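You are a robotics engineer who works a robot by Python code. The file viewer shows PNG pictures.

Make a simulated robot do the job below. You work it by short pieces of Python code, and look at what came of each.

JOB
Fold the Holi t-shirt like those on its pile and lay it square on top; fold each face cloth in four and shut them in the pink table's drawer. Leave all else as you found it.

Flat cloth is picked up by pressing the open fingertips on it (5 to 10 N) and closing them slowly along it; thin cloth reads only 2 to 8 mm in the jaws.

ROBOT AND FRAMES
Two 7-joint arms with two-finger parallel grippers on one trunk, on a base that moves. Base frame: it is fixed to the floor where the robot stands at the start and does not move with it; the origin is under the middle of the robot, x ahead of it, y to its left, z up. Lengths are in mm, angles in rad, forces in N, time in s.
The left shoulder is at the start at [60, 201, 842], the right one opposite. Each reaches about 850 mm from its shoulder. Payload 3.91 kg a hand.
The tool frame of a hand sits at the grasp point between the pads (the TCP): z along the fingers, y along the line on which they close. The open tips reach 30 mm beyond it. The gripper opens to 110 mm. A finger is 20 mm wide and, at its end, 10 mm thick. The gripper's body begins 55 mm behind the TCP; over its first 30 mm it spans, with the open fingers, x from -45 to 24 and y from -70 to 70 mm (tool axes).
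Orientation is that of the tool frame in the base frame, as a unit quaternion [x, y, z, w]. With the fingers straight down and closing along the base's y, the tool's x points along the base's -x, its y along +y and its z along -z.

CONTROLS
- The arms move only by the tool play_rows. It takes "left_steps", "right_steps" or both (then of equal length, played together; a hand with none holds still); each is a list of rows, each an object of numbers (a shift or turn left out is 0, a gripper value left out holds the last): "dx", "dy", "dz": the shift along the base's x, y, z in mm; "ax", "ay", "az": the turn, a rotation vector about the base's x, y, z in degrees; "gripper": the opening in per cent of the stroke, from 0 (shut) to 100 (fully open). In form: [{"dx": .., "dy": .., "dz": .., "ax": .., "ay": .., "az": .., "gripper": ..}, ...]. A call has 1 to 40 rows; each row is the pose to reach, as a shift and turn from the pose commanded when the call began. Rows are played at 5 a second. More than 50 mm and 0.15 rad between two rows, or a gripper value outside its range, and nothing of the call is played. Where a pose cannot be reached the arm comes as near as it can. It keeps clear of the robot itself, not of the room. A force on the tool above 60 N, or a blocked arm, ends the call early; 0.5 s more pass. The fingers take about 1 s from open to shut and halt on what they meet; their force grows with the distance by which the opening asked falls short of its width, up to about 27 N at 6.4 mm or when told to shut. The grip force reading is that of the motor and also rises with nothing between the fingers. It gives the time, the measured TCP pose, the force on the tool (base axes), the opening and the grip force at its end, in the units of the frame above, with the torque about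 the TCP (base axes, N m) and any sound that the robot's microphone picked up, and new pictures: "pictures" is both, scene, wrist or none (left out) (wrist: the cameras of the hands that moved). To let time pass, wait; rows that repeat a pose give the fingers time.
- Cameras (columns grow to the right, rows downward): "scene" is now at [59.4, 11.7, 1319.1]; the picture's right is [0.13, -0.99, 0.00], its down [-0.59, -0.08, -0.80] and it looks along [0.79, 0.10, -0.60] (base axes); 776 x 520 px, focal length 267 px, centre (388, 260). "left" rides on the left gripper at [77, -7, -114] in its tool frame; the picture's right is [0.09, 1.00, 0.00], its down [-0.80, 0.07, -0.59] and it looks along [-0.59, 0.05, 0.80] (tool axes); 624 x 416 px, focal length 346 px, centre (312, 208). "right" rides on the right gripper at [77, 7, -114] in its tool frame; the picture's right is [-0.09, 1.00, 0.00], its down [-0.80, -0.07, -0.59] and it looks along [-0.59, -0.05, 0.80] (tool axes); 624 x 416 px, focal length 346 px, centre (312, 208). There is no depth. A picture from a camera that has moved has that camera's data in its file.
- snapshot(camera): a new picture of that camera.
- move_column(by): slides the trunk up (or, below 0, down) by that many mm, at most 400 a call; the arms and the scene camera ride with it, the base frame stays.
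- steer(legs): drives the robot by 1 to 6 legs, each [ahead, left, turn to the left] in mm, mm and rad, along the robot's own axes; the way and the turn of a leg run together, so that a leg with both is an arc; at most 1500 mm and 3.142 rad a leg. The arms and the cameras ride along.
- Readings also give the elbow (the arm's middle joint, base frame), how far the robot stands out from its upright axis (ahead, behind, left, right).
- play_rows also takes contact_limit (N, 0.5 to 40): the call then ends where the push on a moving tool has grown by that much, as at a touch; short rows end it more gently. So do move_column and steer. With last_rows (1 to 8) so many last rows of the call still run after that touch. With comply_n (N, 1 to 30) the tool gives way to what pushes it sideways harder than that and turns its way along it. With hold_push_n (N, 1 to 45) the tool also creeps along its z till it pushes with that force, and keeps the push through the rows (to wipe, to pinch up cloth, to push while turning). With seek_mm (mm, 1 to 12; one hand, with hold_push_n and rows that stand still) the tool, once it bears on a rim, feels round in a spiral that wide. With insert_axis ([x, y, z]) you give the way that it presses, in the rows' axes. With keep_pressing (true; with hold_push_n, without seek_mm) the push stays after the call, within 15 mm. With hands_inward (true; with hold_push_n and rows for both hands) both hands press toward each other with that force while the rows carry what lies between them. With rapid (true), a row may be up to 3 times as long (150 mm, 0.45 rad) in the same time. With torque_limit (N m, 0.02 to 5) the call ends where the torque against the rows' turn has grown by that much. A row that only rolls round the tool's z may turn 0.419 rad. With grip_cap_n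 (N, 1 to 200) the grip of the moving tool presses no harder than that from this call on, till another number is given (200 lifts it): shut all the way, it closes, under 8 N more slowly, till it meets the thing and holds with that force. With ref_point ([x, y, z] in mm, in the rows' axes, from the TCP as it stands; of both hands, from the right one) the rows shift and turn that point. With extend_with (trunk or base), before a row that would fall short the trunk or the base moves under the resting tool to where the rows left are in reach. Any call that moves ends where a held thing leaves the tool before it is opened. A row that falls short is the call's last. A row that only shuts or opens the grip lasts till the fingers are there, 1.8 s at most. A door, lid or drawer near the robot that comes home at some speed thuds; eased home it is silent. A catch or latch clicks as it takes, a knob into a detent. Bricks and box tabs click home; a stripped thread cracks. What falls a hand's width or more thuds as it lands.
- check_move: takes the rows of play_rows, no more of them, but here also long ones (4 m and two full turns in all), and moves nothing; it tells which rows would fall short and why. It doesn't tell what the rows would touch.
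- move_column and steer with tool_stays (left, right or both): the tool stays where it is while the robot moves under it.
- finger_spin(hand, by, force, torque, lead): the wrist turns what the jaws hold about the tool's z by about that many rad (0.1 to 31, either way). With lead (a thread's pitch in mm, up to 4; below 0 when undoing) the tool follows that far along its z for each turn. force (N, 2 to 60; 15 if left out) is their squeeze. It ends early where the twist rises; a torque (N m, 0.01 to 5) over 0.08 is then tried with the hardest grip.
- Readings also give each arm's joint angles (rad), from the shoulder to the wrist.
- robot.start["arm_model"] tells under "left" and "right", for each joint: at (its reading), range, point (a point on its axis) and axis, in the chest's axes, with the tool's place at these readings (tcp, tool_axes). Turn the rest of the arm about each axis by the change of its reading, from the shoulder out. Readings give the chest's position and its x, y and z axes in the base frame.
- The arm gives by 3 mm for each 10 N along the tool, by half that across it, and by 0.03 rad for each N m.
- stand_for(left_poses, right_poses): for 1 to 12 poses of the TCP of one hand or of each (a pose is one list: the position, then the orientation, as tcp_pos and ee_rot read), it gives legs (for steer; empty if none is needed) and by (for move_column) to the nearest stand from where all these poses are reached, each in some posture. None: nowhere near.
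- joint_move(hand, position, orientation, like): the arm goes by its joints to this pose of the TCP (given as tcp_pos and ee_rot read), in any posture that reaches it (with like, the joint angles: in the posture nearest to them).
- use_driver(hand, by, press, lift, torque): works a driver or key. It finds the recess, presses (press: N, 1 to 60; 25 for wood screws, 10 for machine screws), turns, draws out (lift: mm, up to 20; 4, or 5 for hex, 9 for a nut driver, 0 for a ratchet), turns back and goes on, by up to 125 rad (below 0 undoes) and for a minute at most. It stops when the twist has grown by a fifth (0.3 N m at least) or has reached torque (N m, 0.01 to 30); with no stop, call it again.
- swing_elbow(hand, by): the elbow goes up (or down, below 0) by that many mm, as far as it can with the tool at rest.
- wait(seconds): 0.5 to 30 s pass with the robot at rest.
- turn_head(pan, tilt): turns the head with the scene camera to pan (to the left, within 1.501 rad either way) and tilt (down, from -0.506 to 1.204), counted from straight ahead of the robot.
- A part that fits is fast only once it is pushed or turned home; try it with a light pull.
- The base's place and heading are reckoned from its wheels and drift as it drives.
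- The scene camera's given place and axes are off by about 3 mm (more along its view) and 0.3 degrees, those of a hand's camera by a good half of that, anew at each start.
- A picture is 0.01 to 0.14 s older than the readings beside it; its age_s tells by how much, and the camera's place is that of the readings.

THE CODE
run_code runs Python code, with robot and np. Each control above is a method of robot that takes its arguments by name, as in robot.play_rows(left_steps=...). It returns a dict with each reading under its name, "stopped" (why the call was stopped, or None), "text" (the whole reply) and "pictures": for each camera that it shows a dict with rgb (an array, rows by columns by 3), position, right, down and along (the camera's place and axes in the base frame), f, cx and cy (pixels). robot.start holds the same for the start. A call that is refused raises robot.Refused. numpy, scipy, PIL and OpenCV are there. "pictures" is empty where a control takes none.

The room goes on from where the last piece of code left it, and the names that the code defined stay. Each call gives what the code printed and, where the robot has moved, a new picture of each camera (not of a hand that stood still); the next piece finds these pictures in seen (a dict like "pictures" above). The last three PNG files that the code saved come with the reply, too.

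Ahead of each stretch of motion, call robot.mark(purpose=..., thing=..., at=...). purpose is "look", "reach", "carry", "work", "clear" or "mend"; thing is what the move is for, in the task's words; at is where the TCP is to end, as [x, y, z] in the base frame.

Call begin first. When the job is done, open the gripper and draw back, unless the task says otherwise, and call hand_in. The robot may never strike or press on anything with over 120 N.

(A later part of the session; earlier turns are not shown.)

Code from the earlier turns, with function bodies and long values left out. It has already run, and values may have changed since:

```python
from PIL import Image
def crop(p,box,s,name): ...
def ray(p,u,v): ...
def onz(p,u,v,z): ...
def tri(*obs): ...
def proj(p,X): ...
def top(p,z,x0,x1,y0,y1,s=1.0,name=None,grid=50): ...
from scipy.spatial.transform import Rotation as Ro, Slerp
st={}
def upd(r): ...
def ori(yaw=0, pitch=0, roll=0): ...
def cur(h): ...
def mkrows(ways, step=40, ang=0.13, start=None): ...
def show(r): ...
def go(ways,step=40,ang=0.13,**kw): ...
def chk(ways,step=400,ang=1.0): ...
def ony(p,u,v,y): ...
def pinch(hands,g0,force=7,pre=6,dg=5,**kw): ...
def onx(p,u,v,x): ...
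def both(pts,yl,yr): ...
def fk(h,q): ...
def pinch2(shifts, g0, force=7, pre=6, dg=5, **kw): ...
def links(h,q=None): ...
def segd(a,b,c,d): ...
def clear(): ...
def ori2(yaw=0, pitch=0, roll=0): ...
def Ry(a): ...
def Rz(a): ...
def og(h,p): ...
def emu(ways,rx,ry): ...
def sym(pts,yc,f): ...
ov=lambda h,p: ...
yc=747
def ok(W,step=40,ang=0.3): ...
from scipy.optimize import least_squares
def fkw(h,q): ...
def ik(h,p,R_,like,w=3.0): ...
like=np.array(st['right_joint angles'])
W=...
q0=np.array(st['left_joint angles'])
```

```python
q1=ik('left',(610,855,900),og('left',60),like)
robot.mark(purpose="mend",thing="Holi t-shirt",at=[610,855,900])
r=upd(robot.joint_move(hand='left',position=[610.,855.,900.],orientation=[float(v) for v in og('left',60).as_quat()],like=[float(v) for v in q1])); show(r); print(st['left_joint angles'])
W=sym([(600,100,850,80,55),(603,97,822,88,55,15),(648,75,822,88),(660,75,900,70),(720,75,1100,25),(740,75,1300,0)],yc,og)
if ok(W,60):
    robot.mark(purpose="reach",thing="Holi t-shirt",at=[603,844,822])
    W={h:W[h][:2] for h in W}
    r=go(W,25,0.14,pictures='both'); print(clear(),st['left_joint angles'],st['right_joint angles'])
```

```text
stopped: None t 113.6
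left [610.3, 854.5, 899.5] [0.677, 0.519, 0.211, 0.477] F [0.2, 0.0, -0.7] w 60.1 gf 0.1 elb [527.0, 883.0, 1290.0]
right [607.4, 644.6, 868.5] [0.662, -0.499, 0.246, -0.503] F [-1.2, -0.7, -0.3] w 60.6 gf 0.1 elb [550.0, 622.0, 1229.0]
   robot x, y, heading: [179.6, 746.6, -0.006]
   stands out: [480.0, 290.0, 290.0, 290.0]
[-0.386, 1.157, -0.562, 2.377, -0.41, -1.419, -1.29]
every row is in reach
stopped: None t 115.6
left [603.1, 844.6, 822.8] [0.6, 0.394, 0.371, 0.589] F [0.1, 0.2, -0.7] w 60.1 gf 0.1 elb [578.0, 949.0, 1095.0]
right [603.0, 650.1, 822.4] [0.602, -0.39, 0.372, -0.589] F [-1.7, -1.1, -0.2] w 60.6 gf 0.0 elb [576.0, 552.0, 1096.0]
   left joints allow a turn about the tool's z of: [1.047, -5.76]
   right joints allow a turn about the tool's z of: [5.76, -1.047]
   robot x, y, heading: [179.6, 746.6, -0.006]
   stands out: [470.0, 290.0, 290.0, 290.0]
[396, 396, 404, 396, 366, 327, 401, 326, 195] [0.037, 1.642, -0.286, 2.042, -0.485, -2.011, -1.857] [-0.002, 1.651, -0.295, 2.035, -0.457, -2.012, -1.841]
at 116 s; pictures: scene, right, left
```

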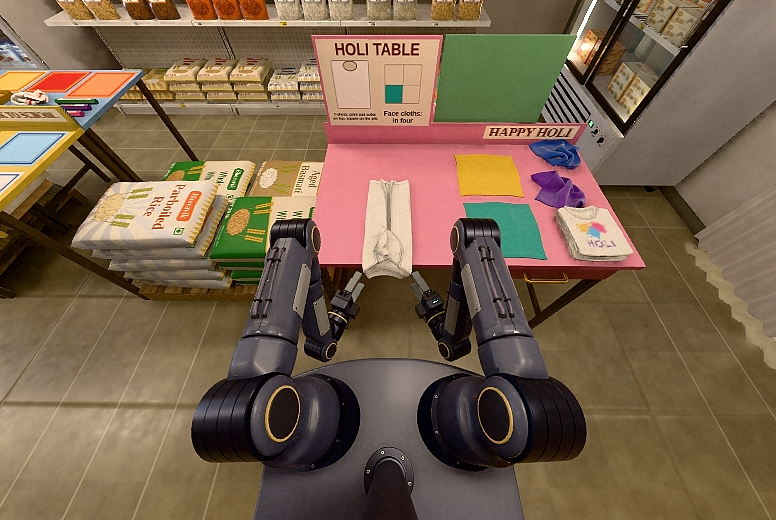

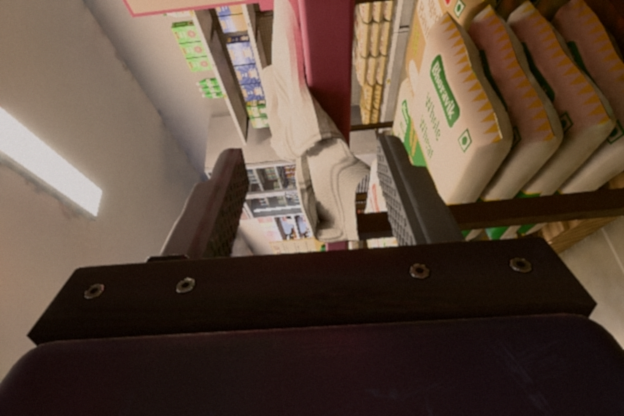

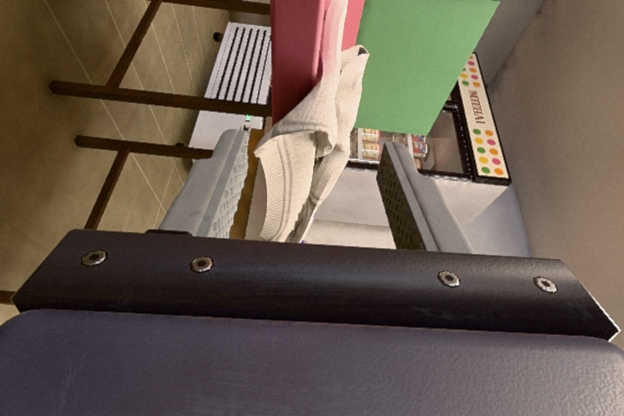

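```python
P=r['pictures'];L12,R12,sc12=P['left'],P['right'],P['scene']
print(tri((L12,254,152),(sc12,368.5,277.5)),tri((R12,371,170),(sc12,402.3,279)))
robot.mark(purpose="reach",thing="Holi t-shirt",at=[651,827,818])
W={'left':[([612,844,819],og('left',87),74,5),([651,827,818],og('left',88),74,10)],
   'right':[([611,651,818],og('right',87),74,5),([649,669,817],og('right',88),74,10)]}
if ok(W):
    r=go(W,pictures='both')
```

```text
(array([650.92, 806.84, 791.18]), [np.float64(1.9278199547383188), np.float64(1.927819954737934)]) (array([644.55, 696.76, 790.99]), [np.float64(2.1105670520602486), np.float64(2.110567052060048)])
every row is in reach
stopped: None t 117.4
left [651.1, 826.5, 817.7] [0.601, 0.392, 0.368, 0.591] F [0.2, 0.3, -0.8] w 81.1 gf 0.0 elb [577.0, 977.1, 1108.0]
right [649.4, 668.9, 817.2] [0.605, -0.39, 0.367, -0.59] F [-1.8, -0.9, -0.2] w 81.6 gf 0.0 elb [576.0, 524.0, 1110.0]
   left joints allow a turn about the tool's z of: [2.094, -5.76]
   right joints allow a turn about the tool's z of: [5.76, -2.094]
   robot x, y, heading: [179.6, 746.6, -0.006]
   stands out: [500.0, 290.0, 290.0, 290.0]
at 117 s; pictures: scene, right, left
```

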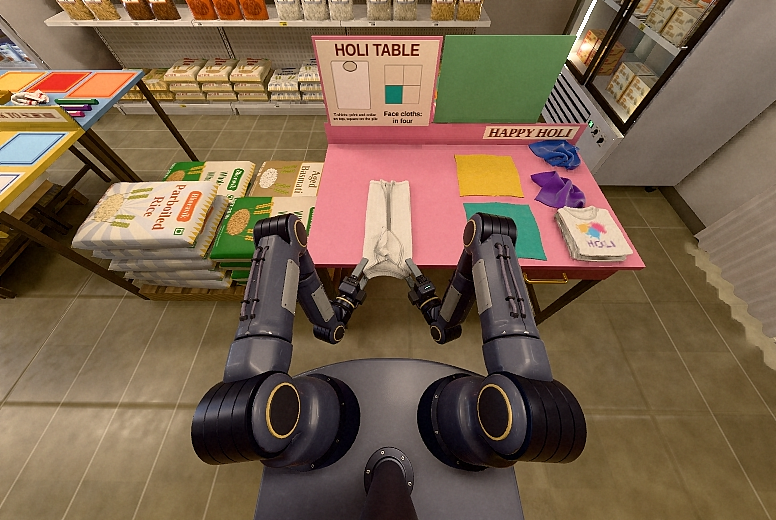

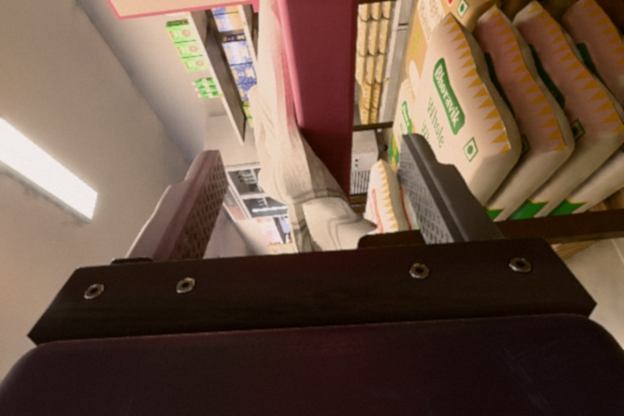

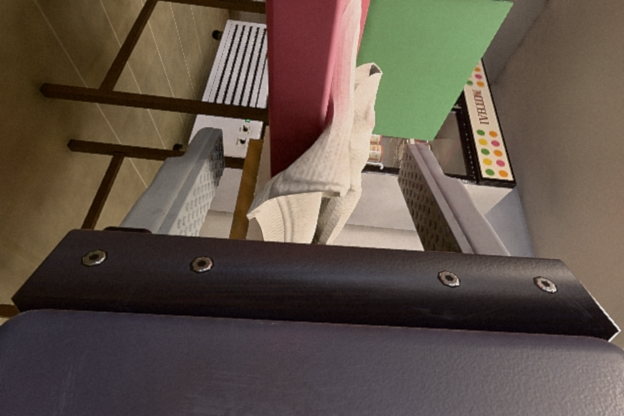

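```python
robot.mark(purpose="work",thing="Holi t-shirt",at=[651,827,827])
gs=[62,50,40,30,20,10,0,0,0]; zs=[3,6,8,9,10,10,10,10,10]
rows=[dict(dz=float(z),gripper=float(g)) for z,g in zip(zs,gs)]
r=upd(robot.play_rows(left_steps=rows,right_steps=rows,pictures='both')); show(r)
P=r['pictures']; crop(P['scene'],(340,230,440,310),10,'a.png')
```

```text
stopped: None t 120.6
left [651.1, 826.9, 828.1] [0.601, 0.392, 0.368, 0.591] F [0.1, 0.3, -0.9] w 4.2 gf 17.2 elb [577.0, 978.0, 1119.0]
right [649.2, 669.1, 827.3] [0.603, -0.391, 0.365, -0.592] F [-1.7, -1.0, -0.4] w 4.2 gf 27.5 elb [576.0, 523.0, 1119.0]
   left joints allow a turn about the tool's z of: [2.094, -5.934]
   right joints allow a turn about the tool's z of: [5.934, -2.094]
   robot x, y, heading: [179.6, 746.6, -0.006]
   stands out: [500.0, 290.0, 290.0, 290.0]
at 121 s; pictures: scene, right, left, a.png
```

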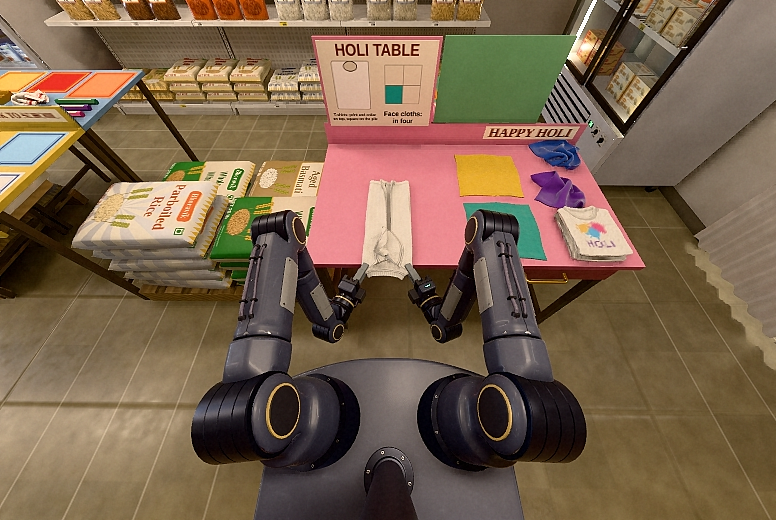

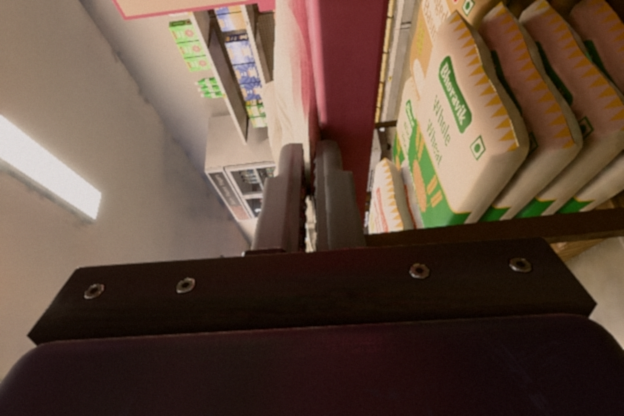

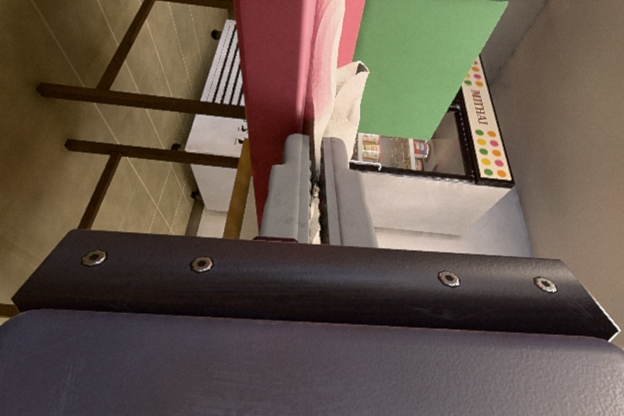

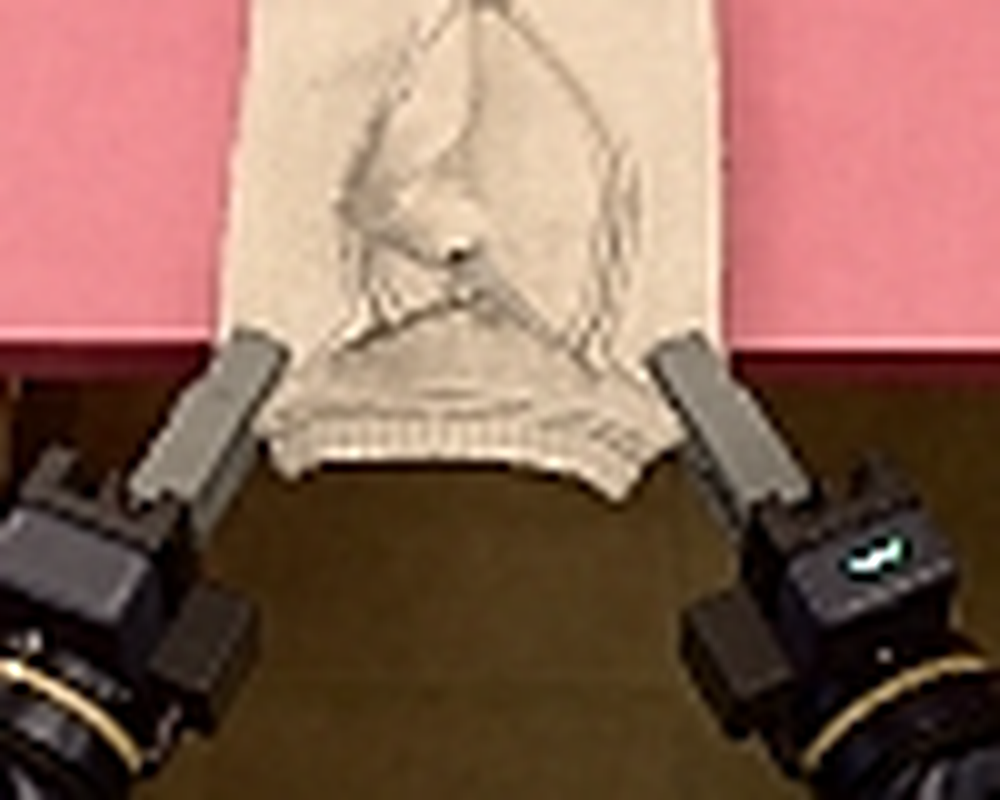

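```python
robot.mark(purpose="carry",thing="Holi t-shirt",at=[725,827,1310])
yc=748
W=sym([(652,79,870,78,None,14),(690,79,980,45,None,25),(725,79,1130,15,None,28),(730,79,1230,3,None,25),(725,79,1310,0,None,18)],yc,og)
if ok(W,60):
    r=go(W,ang=0.11,pictures='both'); print(clear(),st['left_joint angles'],st['right_joint angles'])
    P=r['pictures']; crop(P['scene'],(330,110,450,290),6,'a.png')
```

```text
every row is in reach
stopped: None t 126.3
left [725.2, 827.0, 1309.3] [0.692, 0.688, -0.152, 0.155] F [-0.2, 0.0, -0.5] w 4.2 gf 16.5 elb [445.0, 1007.0, 1385.0]
right [725.6, 667.9, 1309.1] [0.692, -0.689, -0.153, -0.153] F [-0.3, -0.1, -0.7] w 4.2 gf 27.0 elb [444.0, 492.0, 1386.0]
   left joints allow a turn about the tool's z of: [1.92, -4.363]
   right joints allow a turn about the tool's z of: [4.363, -1.92]
   robot x, y, heading: [179.6, 746.6, -0.006]
   stands out: [600.0, 290.0, 340.0, 330.0]
[403, 493, 444, 491, 333, 301, 441, 301, 159] [-0.161, 0.656, 0.4, 0.707, -0.168, 1.766, -1.134] [-0.206, 0.668, 0.326, 0.686, -0.124, 1.772, -1.148]
at 127 s; pictures: scene, right, left, a.png
```

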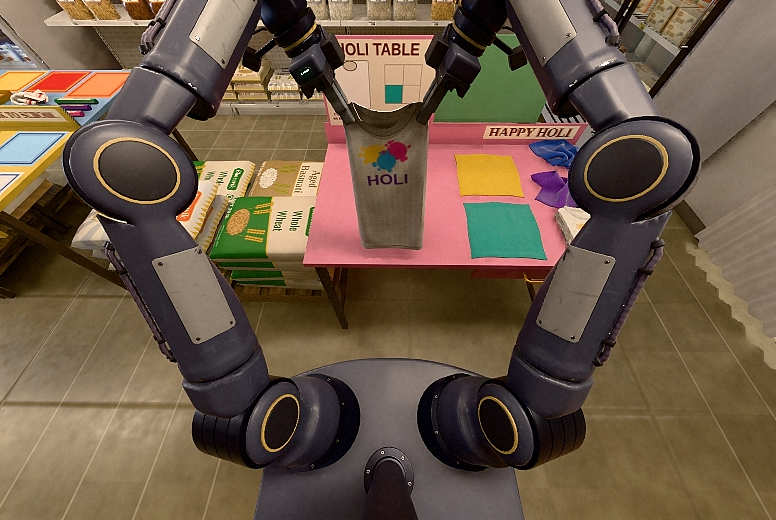

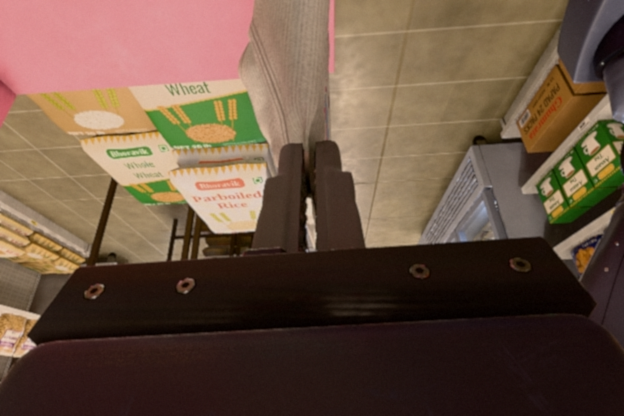

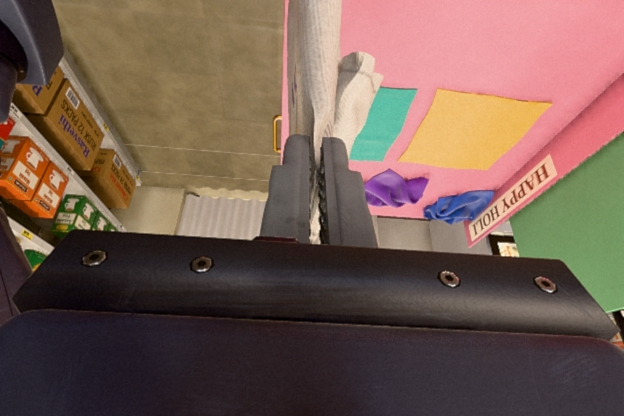

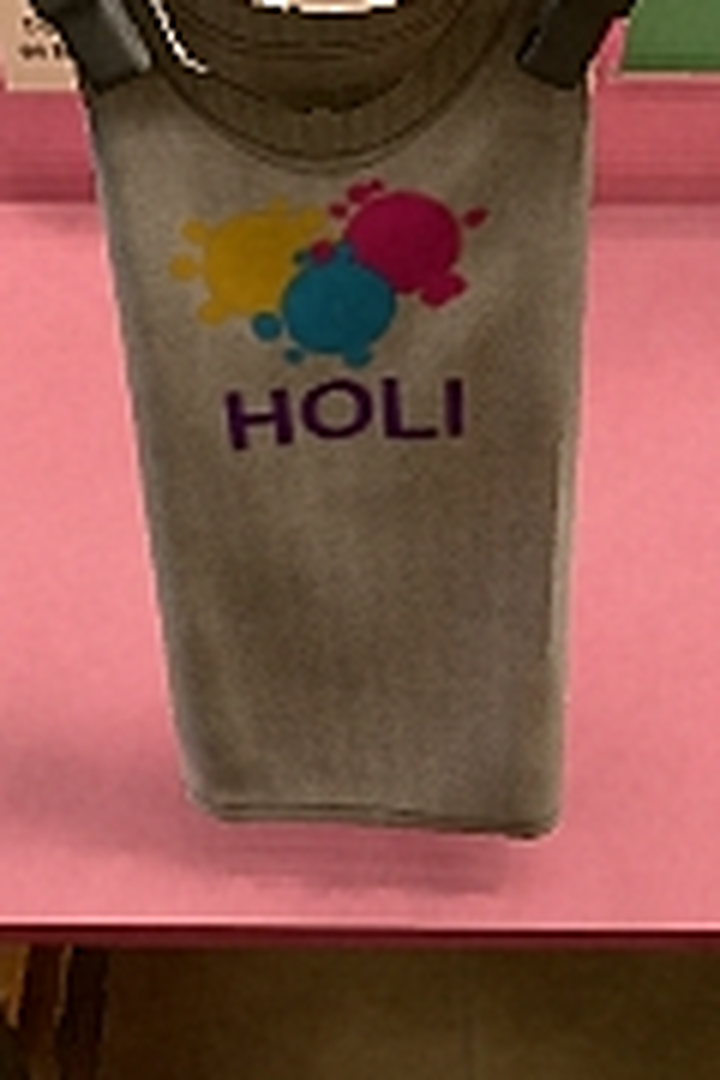

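```python
sc13=P['scene']
print([onz(sc13,*q,890) for q in((362,246),(422,249))])
robot.mark(purpose="carry",thing="Holi t-shirt",at=[900,124,1310])
r=upd(robot.steer(legs=[[180,-700,0.0]])); show(r)
```

```text
[array([711.  , 823.97, 890.  ]), array([698.58, 637.23, 890.  ])]
stopped: None t 131.4
left [903.3, 127.6, 1309.0] [0.691, 0.689, -0.152, 0.155] F [-0.2, -0.1, -0.4] w 4.2 gf 16.3 elb [622.0, 306.0, 1385.0]
right [904.1, -31.2, 1309.2] [0.694, -0.687, -0.153, -0.154] F [-0.3, 0.0, -0.3] w 4.2 gf 27.9 elb [623.0, -208.0, 1386.0]
   robot x, y, heading: [358.2, 46.9, -0.0]
   stands out: [600.0, 290.0, 340.0, 330.0]
at 132 s; pictures: scene, right, left
```

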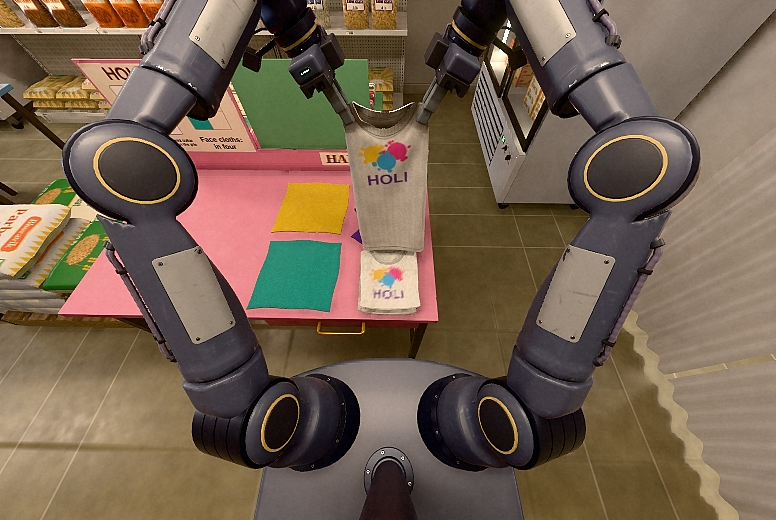

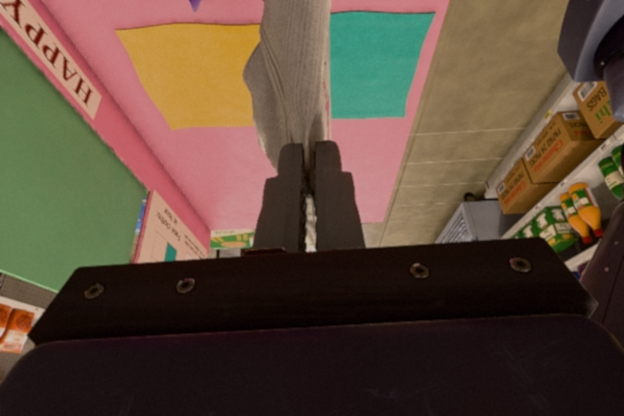

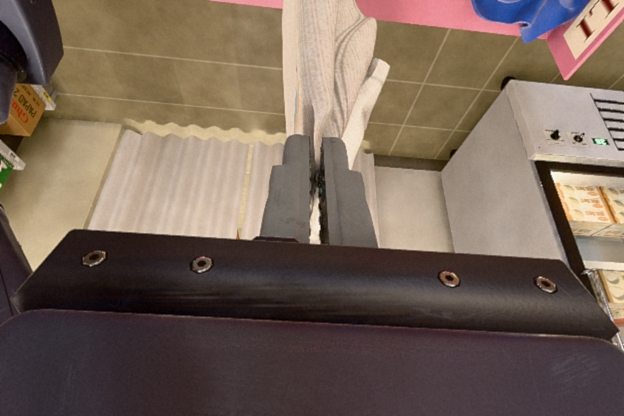

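```python
sc14=seen['scene']
top(sc14,861,640,1000,-120,220,3,'a.png',grid=20)
Image.fromarray(seen['left']['rgb']).crop((250,0,420,170)).resize((850,850),Image.LANCZOS).save('b.png')
Image.fromarray(seen['right']['rgb']).crop((220,0,390,170)).resize((850,850),Image.LANCZOS).save('c.png')
print([onz(sc14,*q,890) for q in((362,249),(422,251))])
```

```text
[array([877.45, 123.96, 890.  ]), array([869.78, -61.74, 890.  ])]
at 132 s; pictures: a.png, b.png, c.png
```

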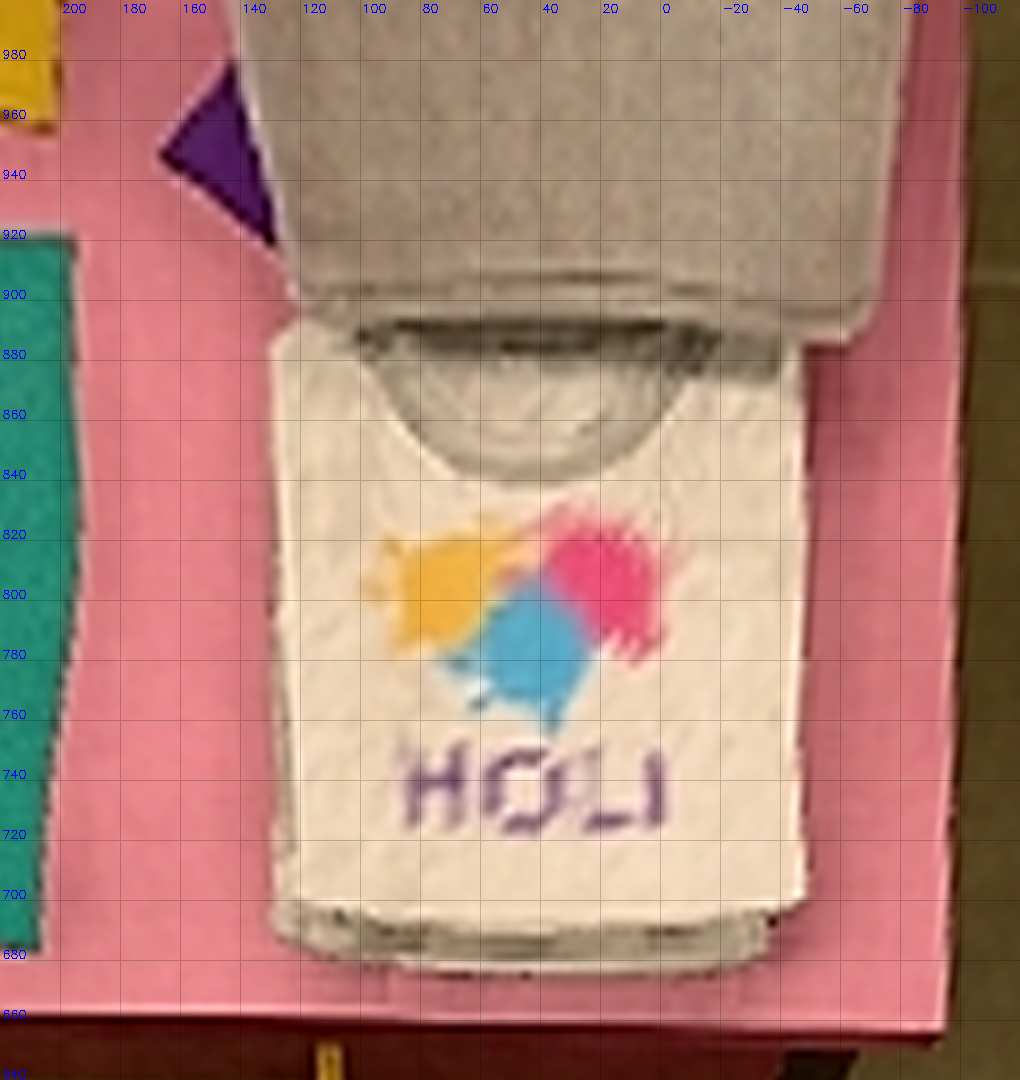

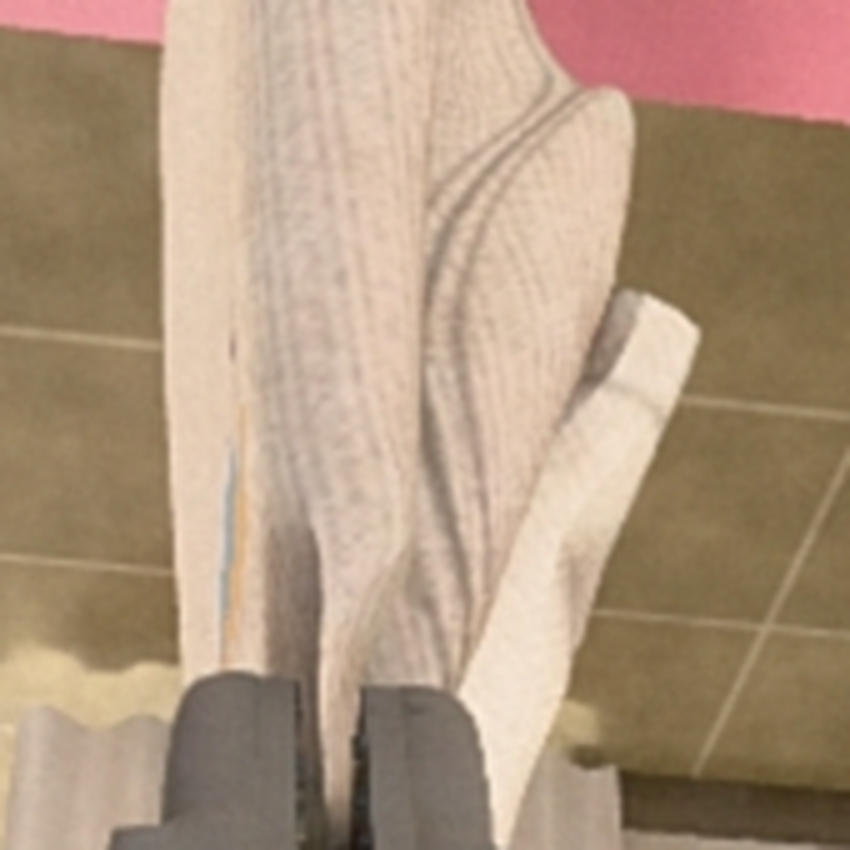

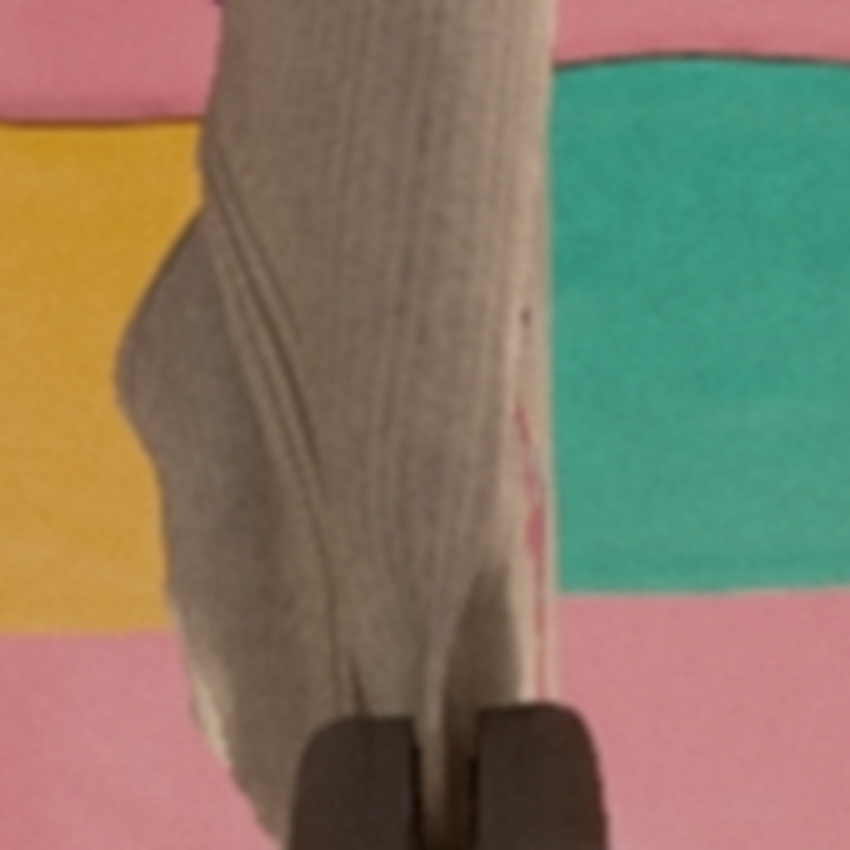

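```python
robot.mark(purpose="carry",thing="Holi t-shirt",at=[705,127,1112])
W=sym([(910,79,1292,0,None,10),(900,79,1279,0,None,8),(872,79,1268,2,None,12),(835,79,1242,4,None,15),(785,79,1195,6,None,18),(740,79,1149,6,None,18),(705,79,1112,4,None,15)],49,og)
if ok(W,60):
    r=go(W,ang=0.11,pictures='both'); print(clear())
    P=r['pictures']; crop(P['scene'],(330,200,450,330),8,'a.png')
    top(P['scene'],868,640,1000,-120,220,3,'b.png',grid=20)
```

```text
every row is in reach
stopped: None t 137.5
left [704.1, 127.9, 1111.4] [0.694, 0.685, -0.129, 0.179] F [-0.1, 0.0, -0.1] w 4.2 gf 16.5 elb [453.0, 363.0, 1437.0]
right [703.8, -30.0, 1111.4] [0.695, -0.685, -0.128, -0.18] F [-0.2, 0.2, -0.3] w 4.2 gf 27.4 elb [457.0, -272.0, 1438.0]
   left joints allow a turn about the tool's z of: [1.745, -4.363]
   right joints allow a turn about the tool's z of: [4.363, -1.745]
   robot x, y, heading: [358.2, 46.9, -0.0]
   stands out: [400.0, 290.0, 390.0, 390.0]
[403, 481, 396, 488, 333, 301, 404, 301, 158]
at 138 s; pictures: scene, right, left, a.png, b.png
```

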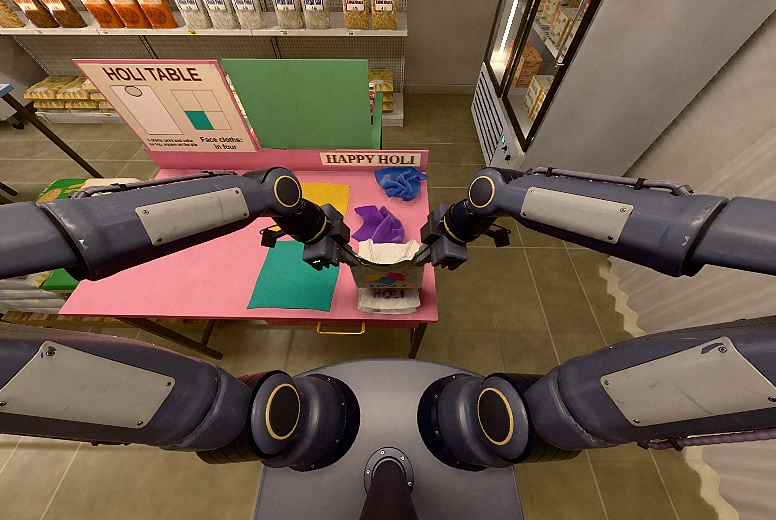

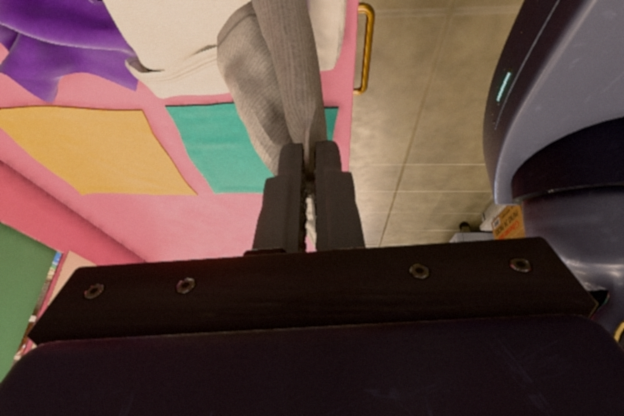

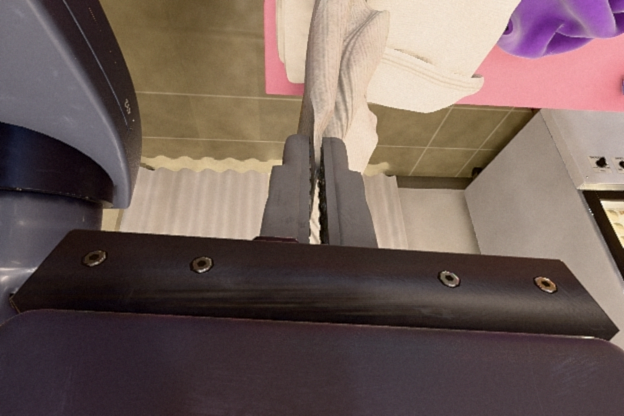

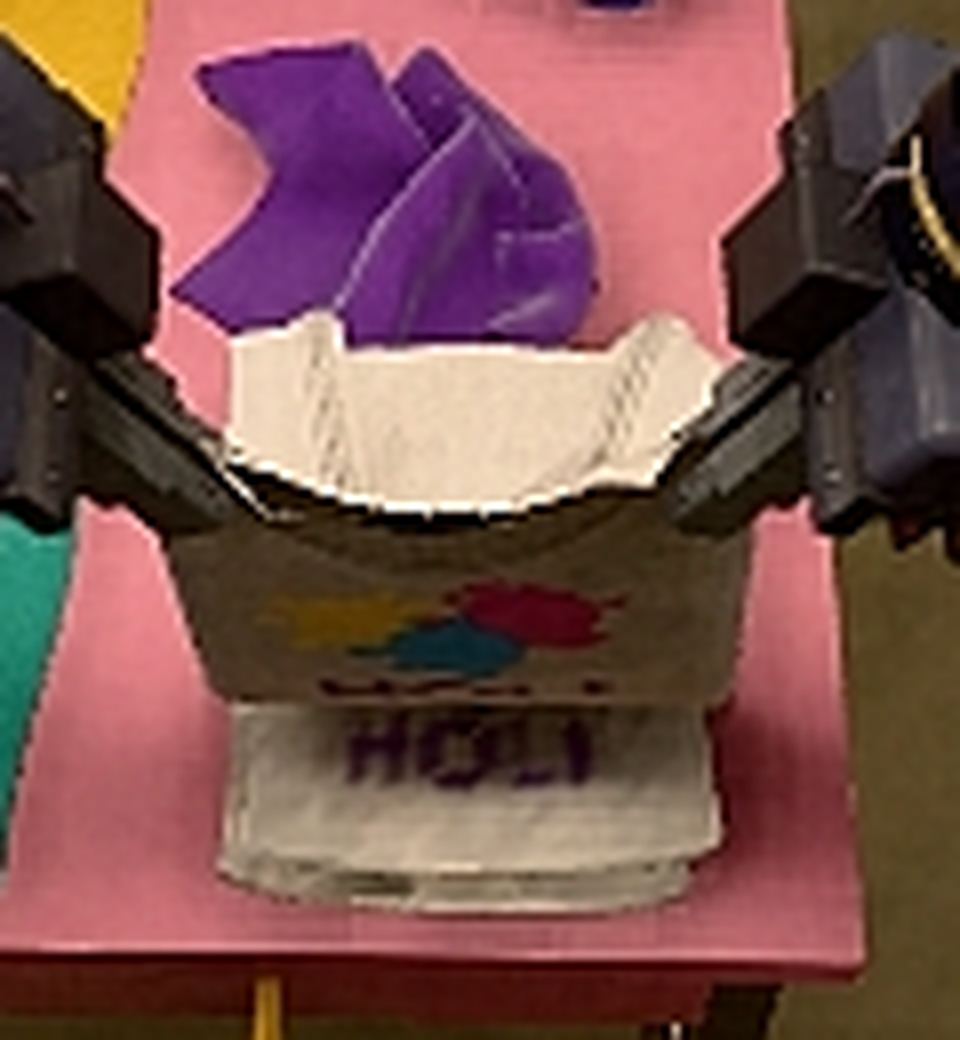

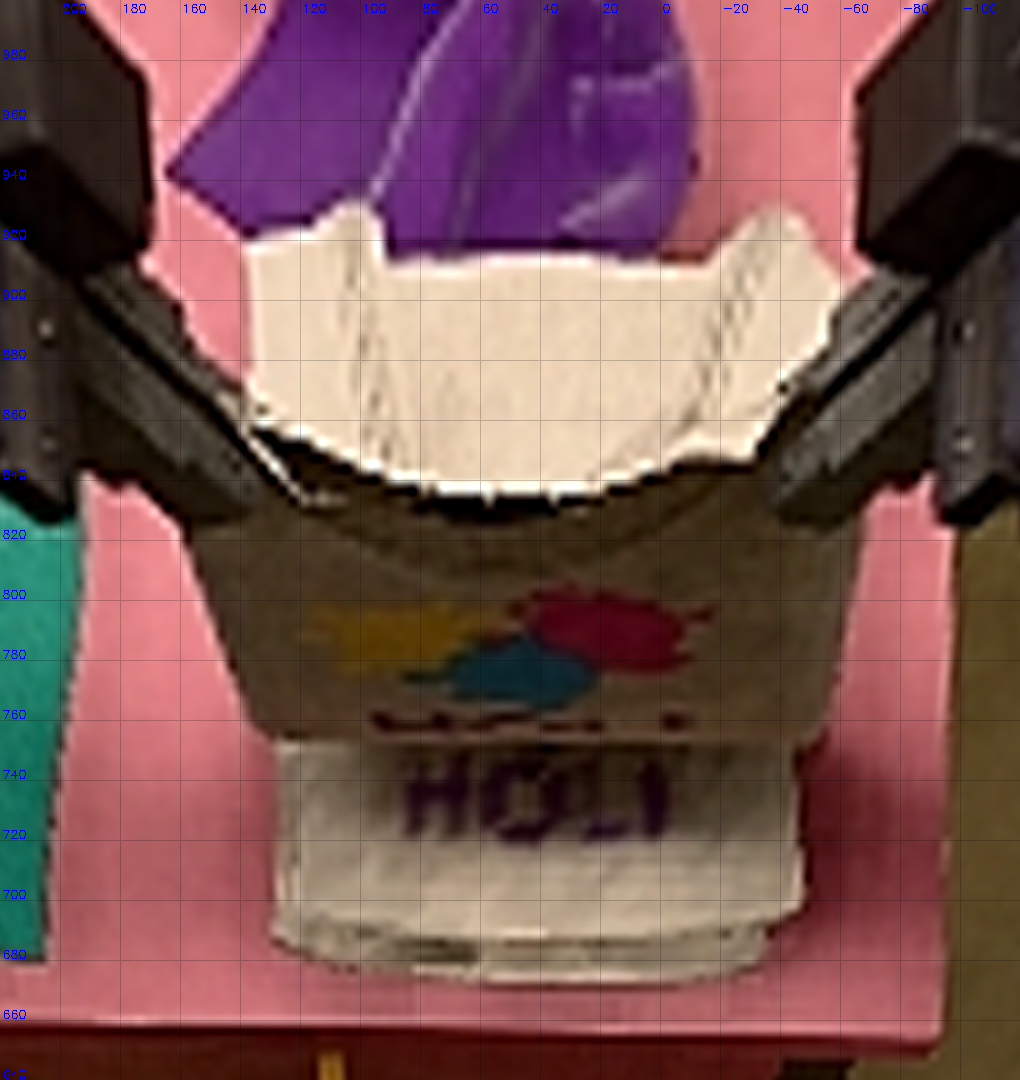

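```python
robot.mark(purpose="carry",thing="Holi t-shirt",at=[658,125,1080])
W=sym([(680,79,1095,8,None,10),(658,79,1080,10,None,10)],47,og)
if ok(W,60):
    r=go(W,ang=0.11,pictures='both'); print(clear())
    P=r['pictures']
    top(P['scene'],868,640,1000,-120,220,3,'a.png',grid=20)
    top(P['left'],868,640,1000,-120,220,2.5,'b.png',grid=20)
    top(P['right'],868,640,1000,-120,220,2.5,'c.png',grid=20)
```

```text
every row is in reach
stopped: None t 140.1
left [657.7, 126.4, 1080.5] [0.701, 0.675, -0.091, 0.212] F [-0.1, -0.1, -0.2] w 4.2 gf 16.4 elb [413.0, 361.0, 1440.0]
right [658.0, -31.5, 1080.8] [0.701, -0.675, -0.092, -0.21] F [-0.1, 0.2, -0.3] w 4.2 gf 27.0 elb [419.0, -274.0, 1439.0]
   left joints allow a turn about the tool's z of: [1.571, -4.189]
   right joints allow a turn about the tool's z of: [4.189, -1.745]
   robot x, y, heading: [358.2, 46.9, -0.0]
   stands out: [350.0, 290.0, 390.0, 390.0]
[403, 441, 368, 447, 330, 299, 373, 300, 158]
at 141 s; pictures: scene, right, left, a.png, b.png, c.png
```

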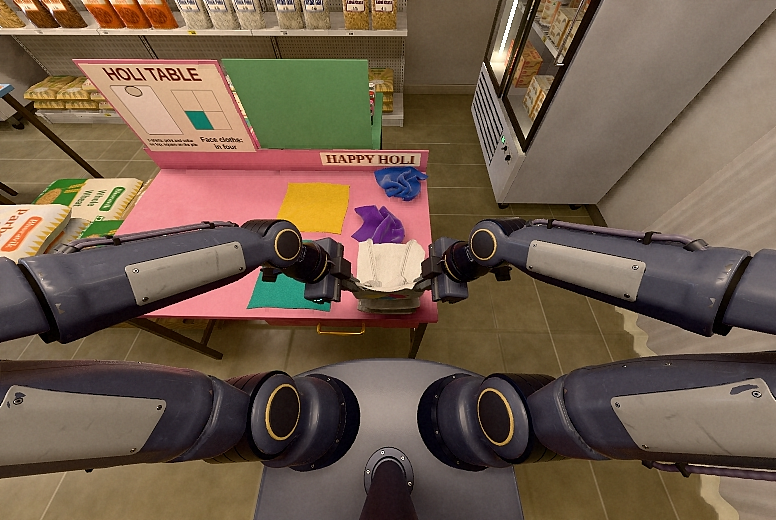

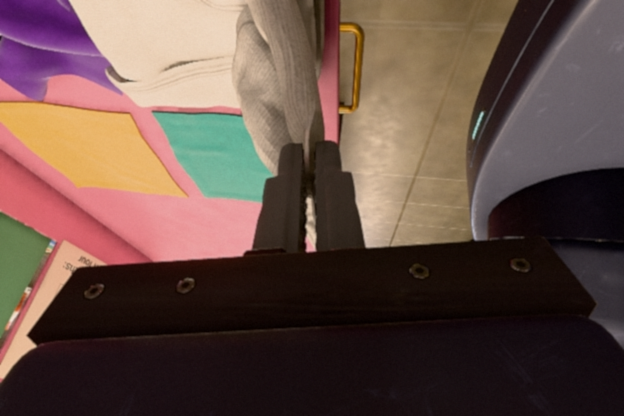

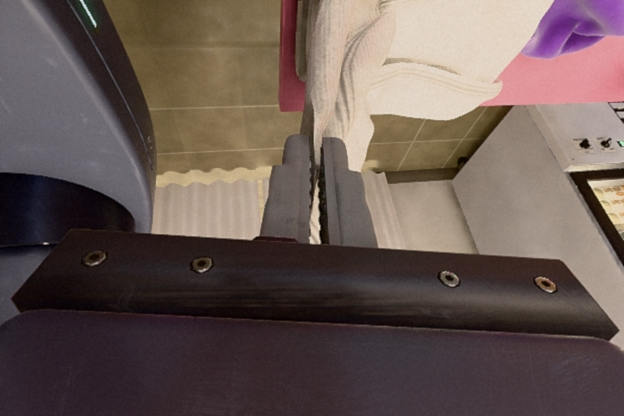

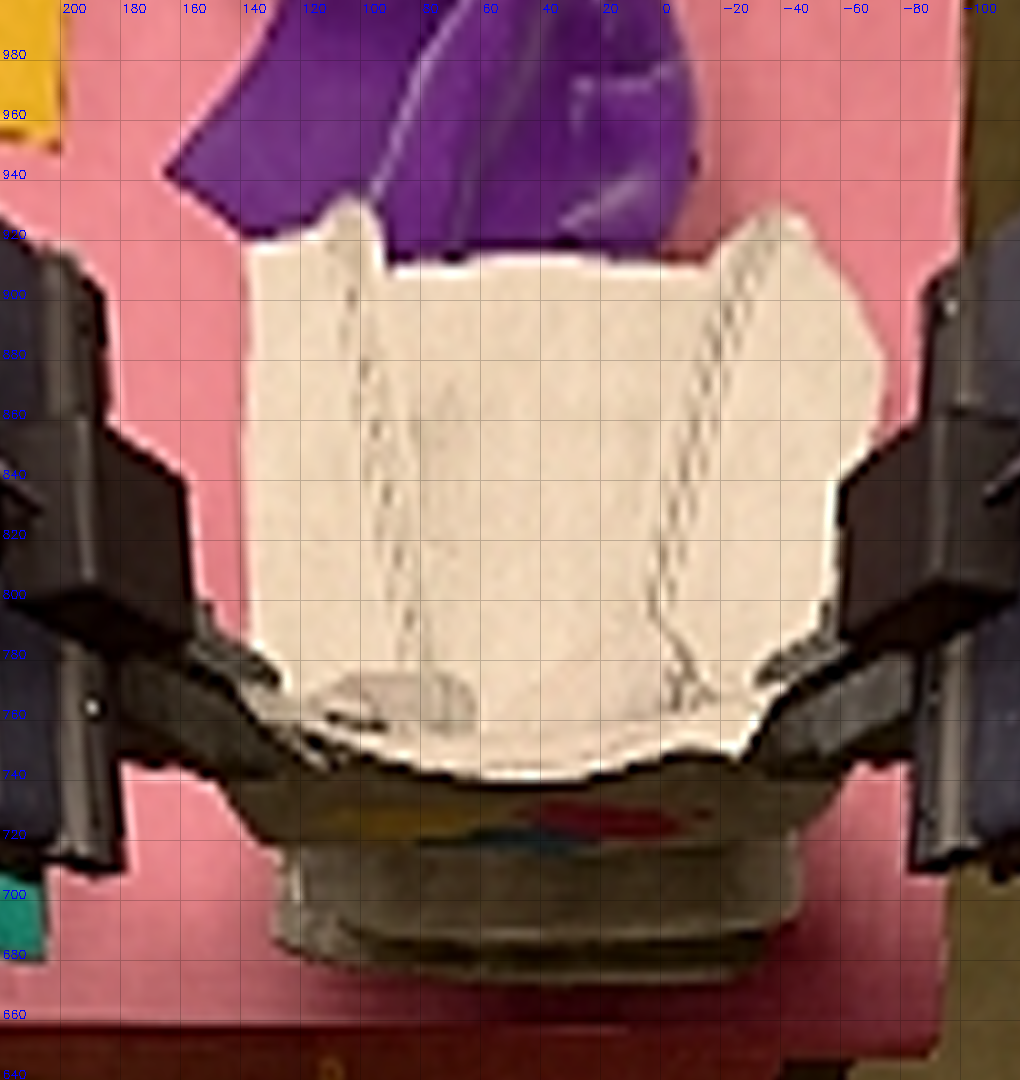

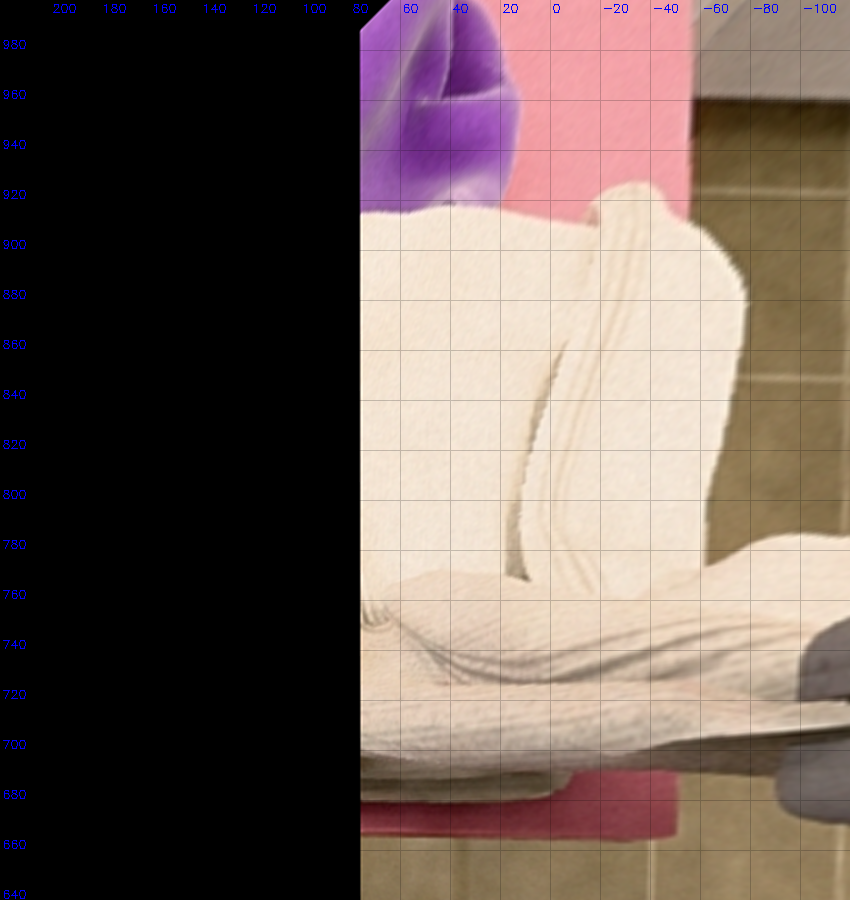

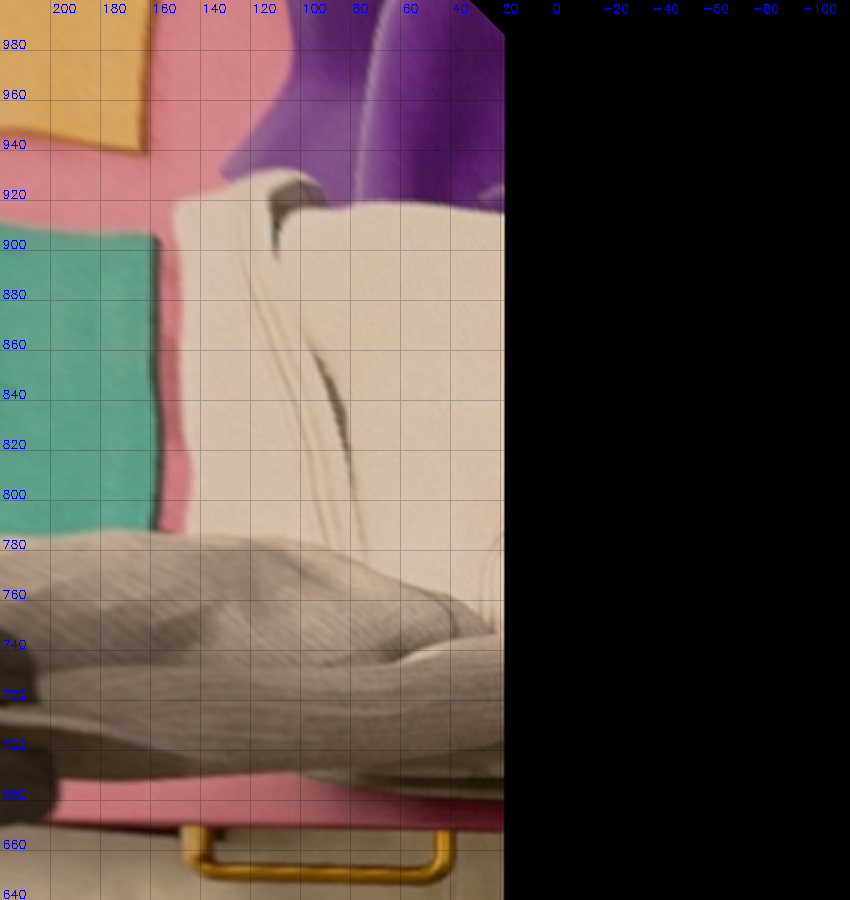

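```python
robot.mark(purpose="carry",thing="Holi t-shirt",at=[652,128,1128])
W=sym([(652,79,1128,12,None,12)],50,og)
if ok(W,60):
    r=go(W,ang=0.11,pictures='both')
    P=r['pictures']
    top(P['scene'],868,640,1000,-120,220,3,'a.png',grid=20)
```

```text
every row is in reach
stopped: None t 142.6
left [652.1, 128.9, 1128.4] [0.703, 0.67, -0.084, 0.224] F [-0.1, -0.1, -0.4] w 4.2 gf 16.4 elb [366.0, 358.0, 1436.0]
right [652.9, -29.4, 1127.5] [0.703, -0.67, -0.082, -0.224] F [-0.4, -0.1, -0.3] w 4.2 gf 26.9 elb [378.0, -275.0, 1436.0]
   left joints allow a turn about the tool's z of: [1.745, -5.061]
   right joints allow a turn about the tool's z of: [5.061, -1.745]
   robot x, y, heading: [358.2, 46.9, -0.0]
   stands out: [340.0, 290.0, 380.0, 390.0]
at 143 s; pictures: scene, right, left, a.png
```

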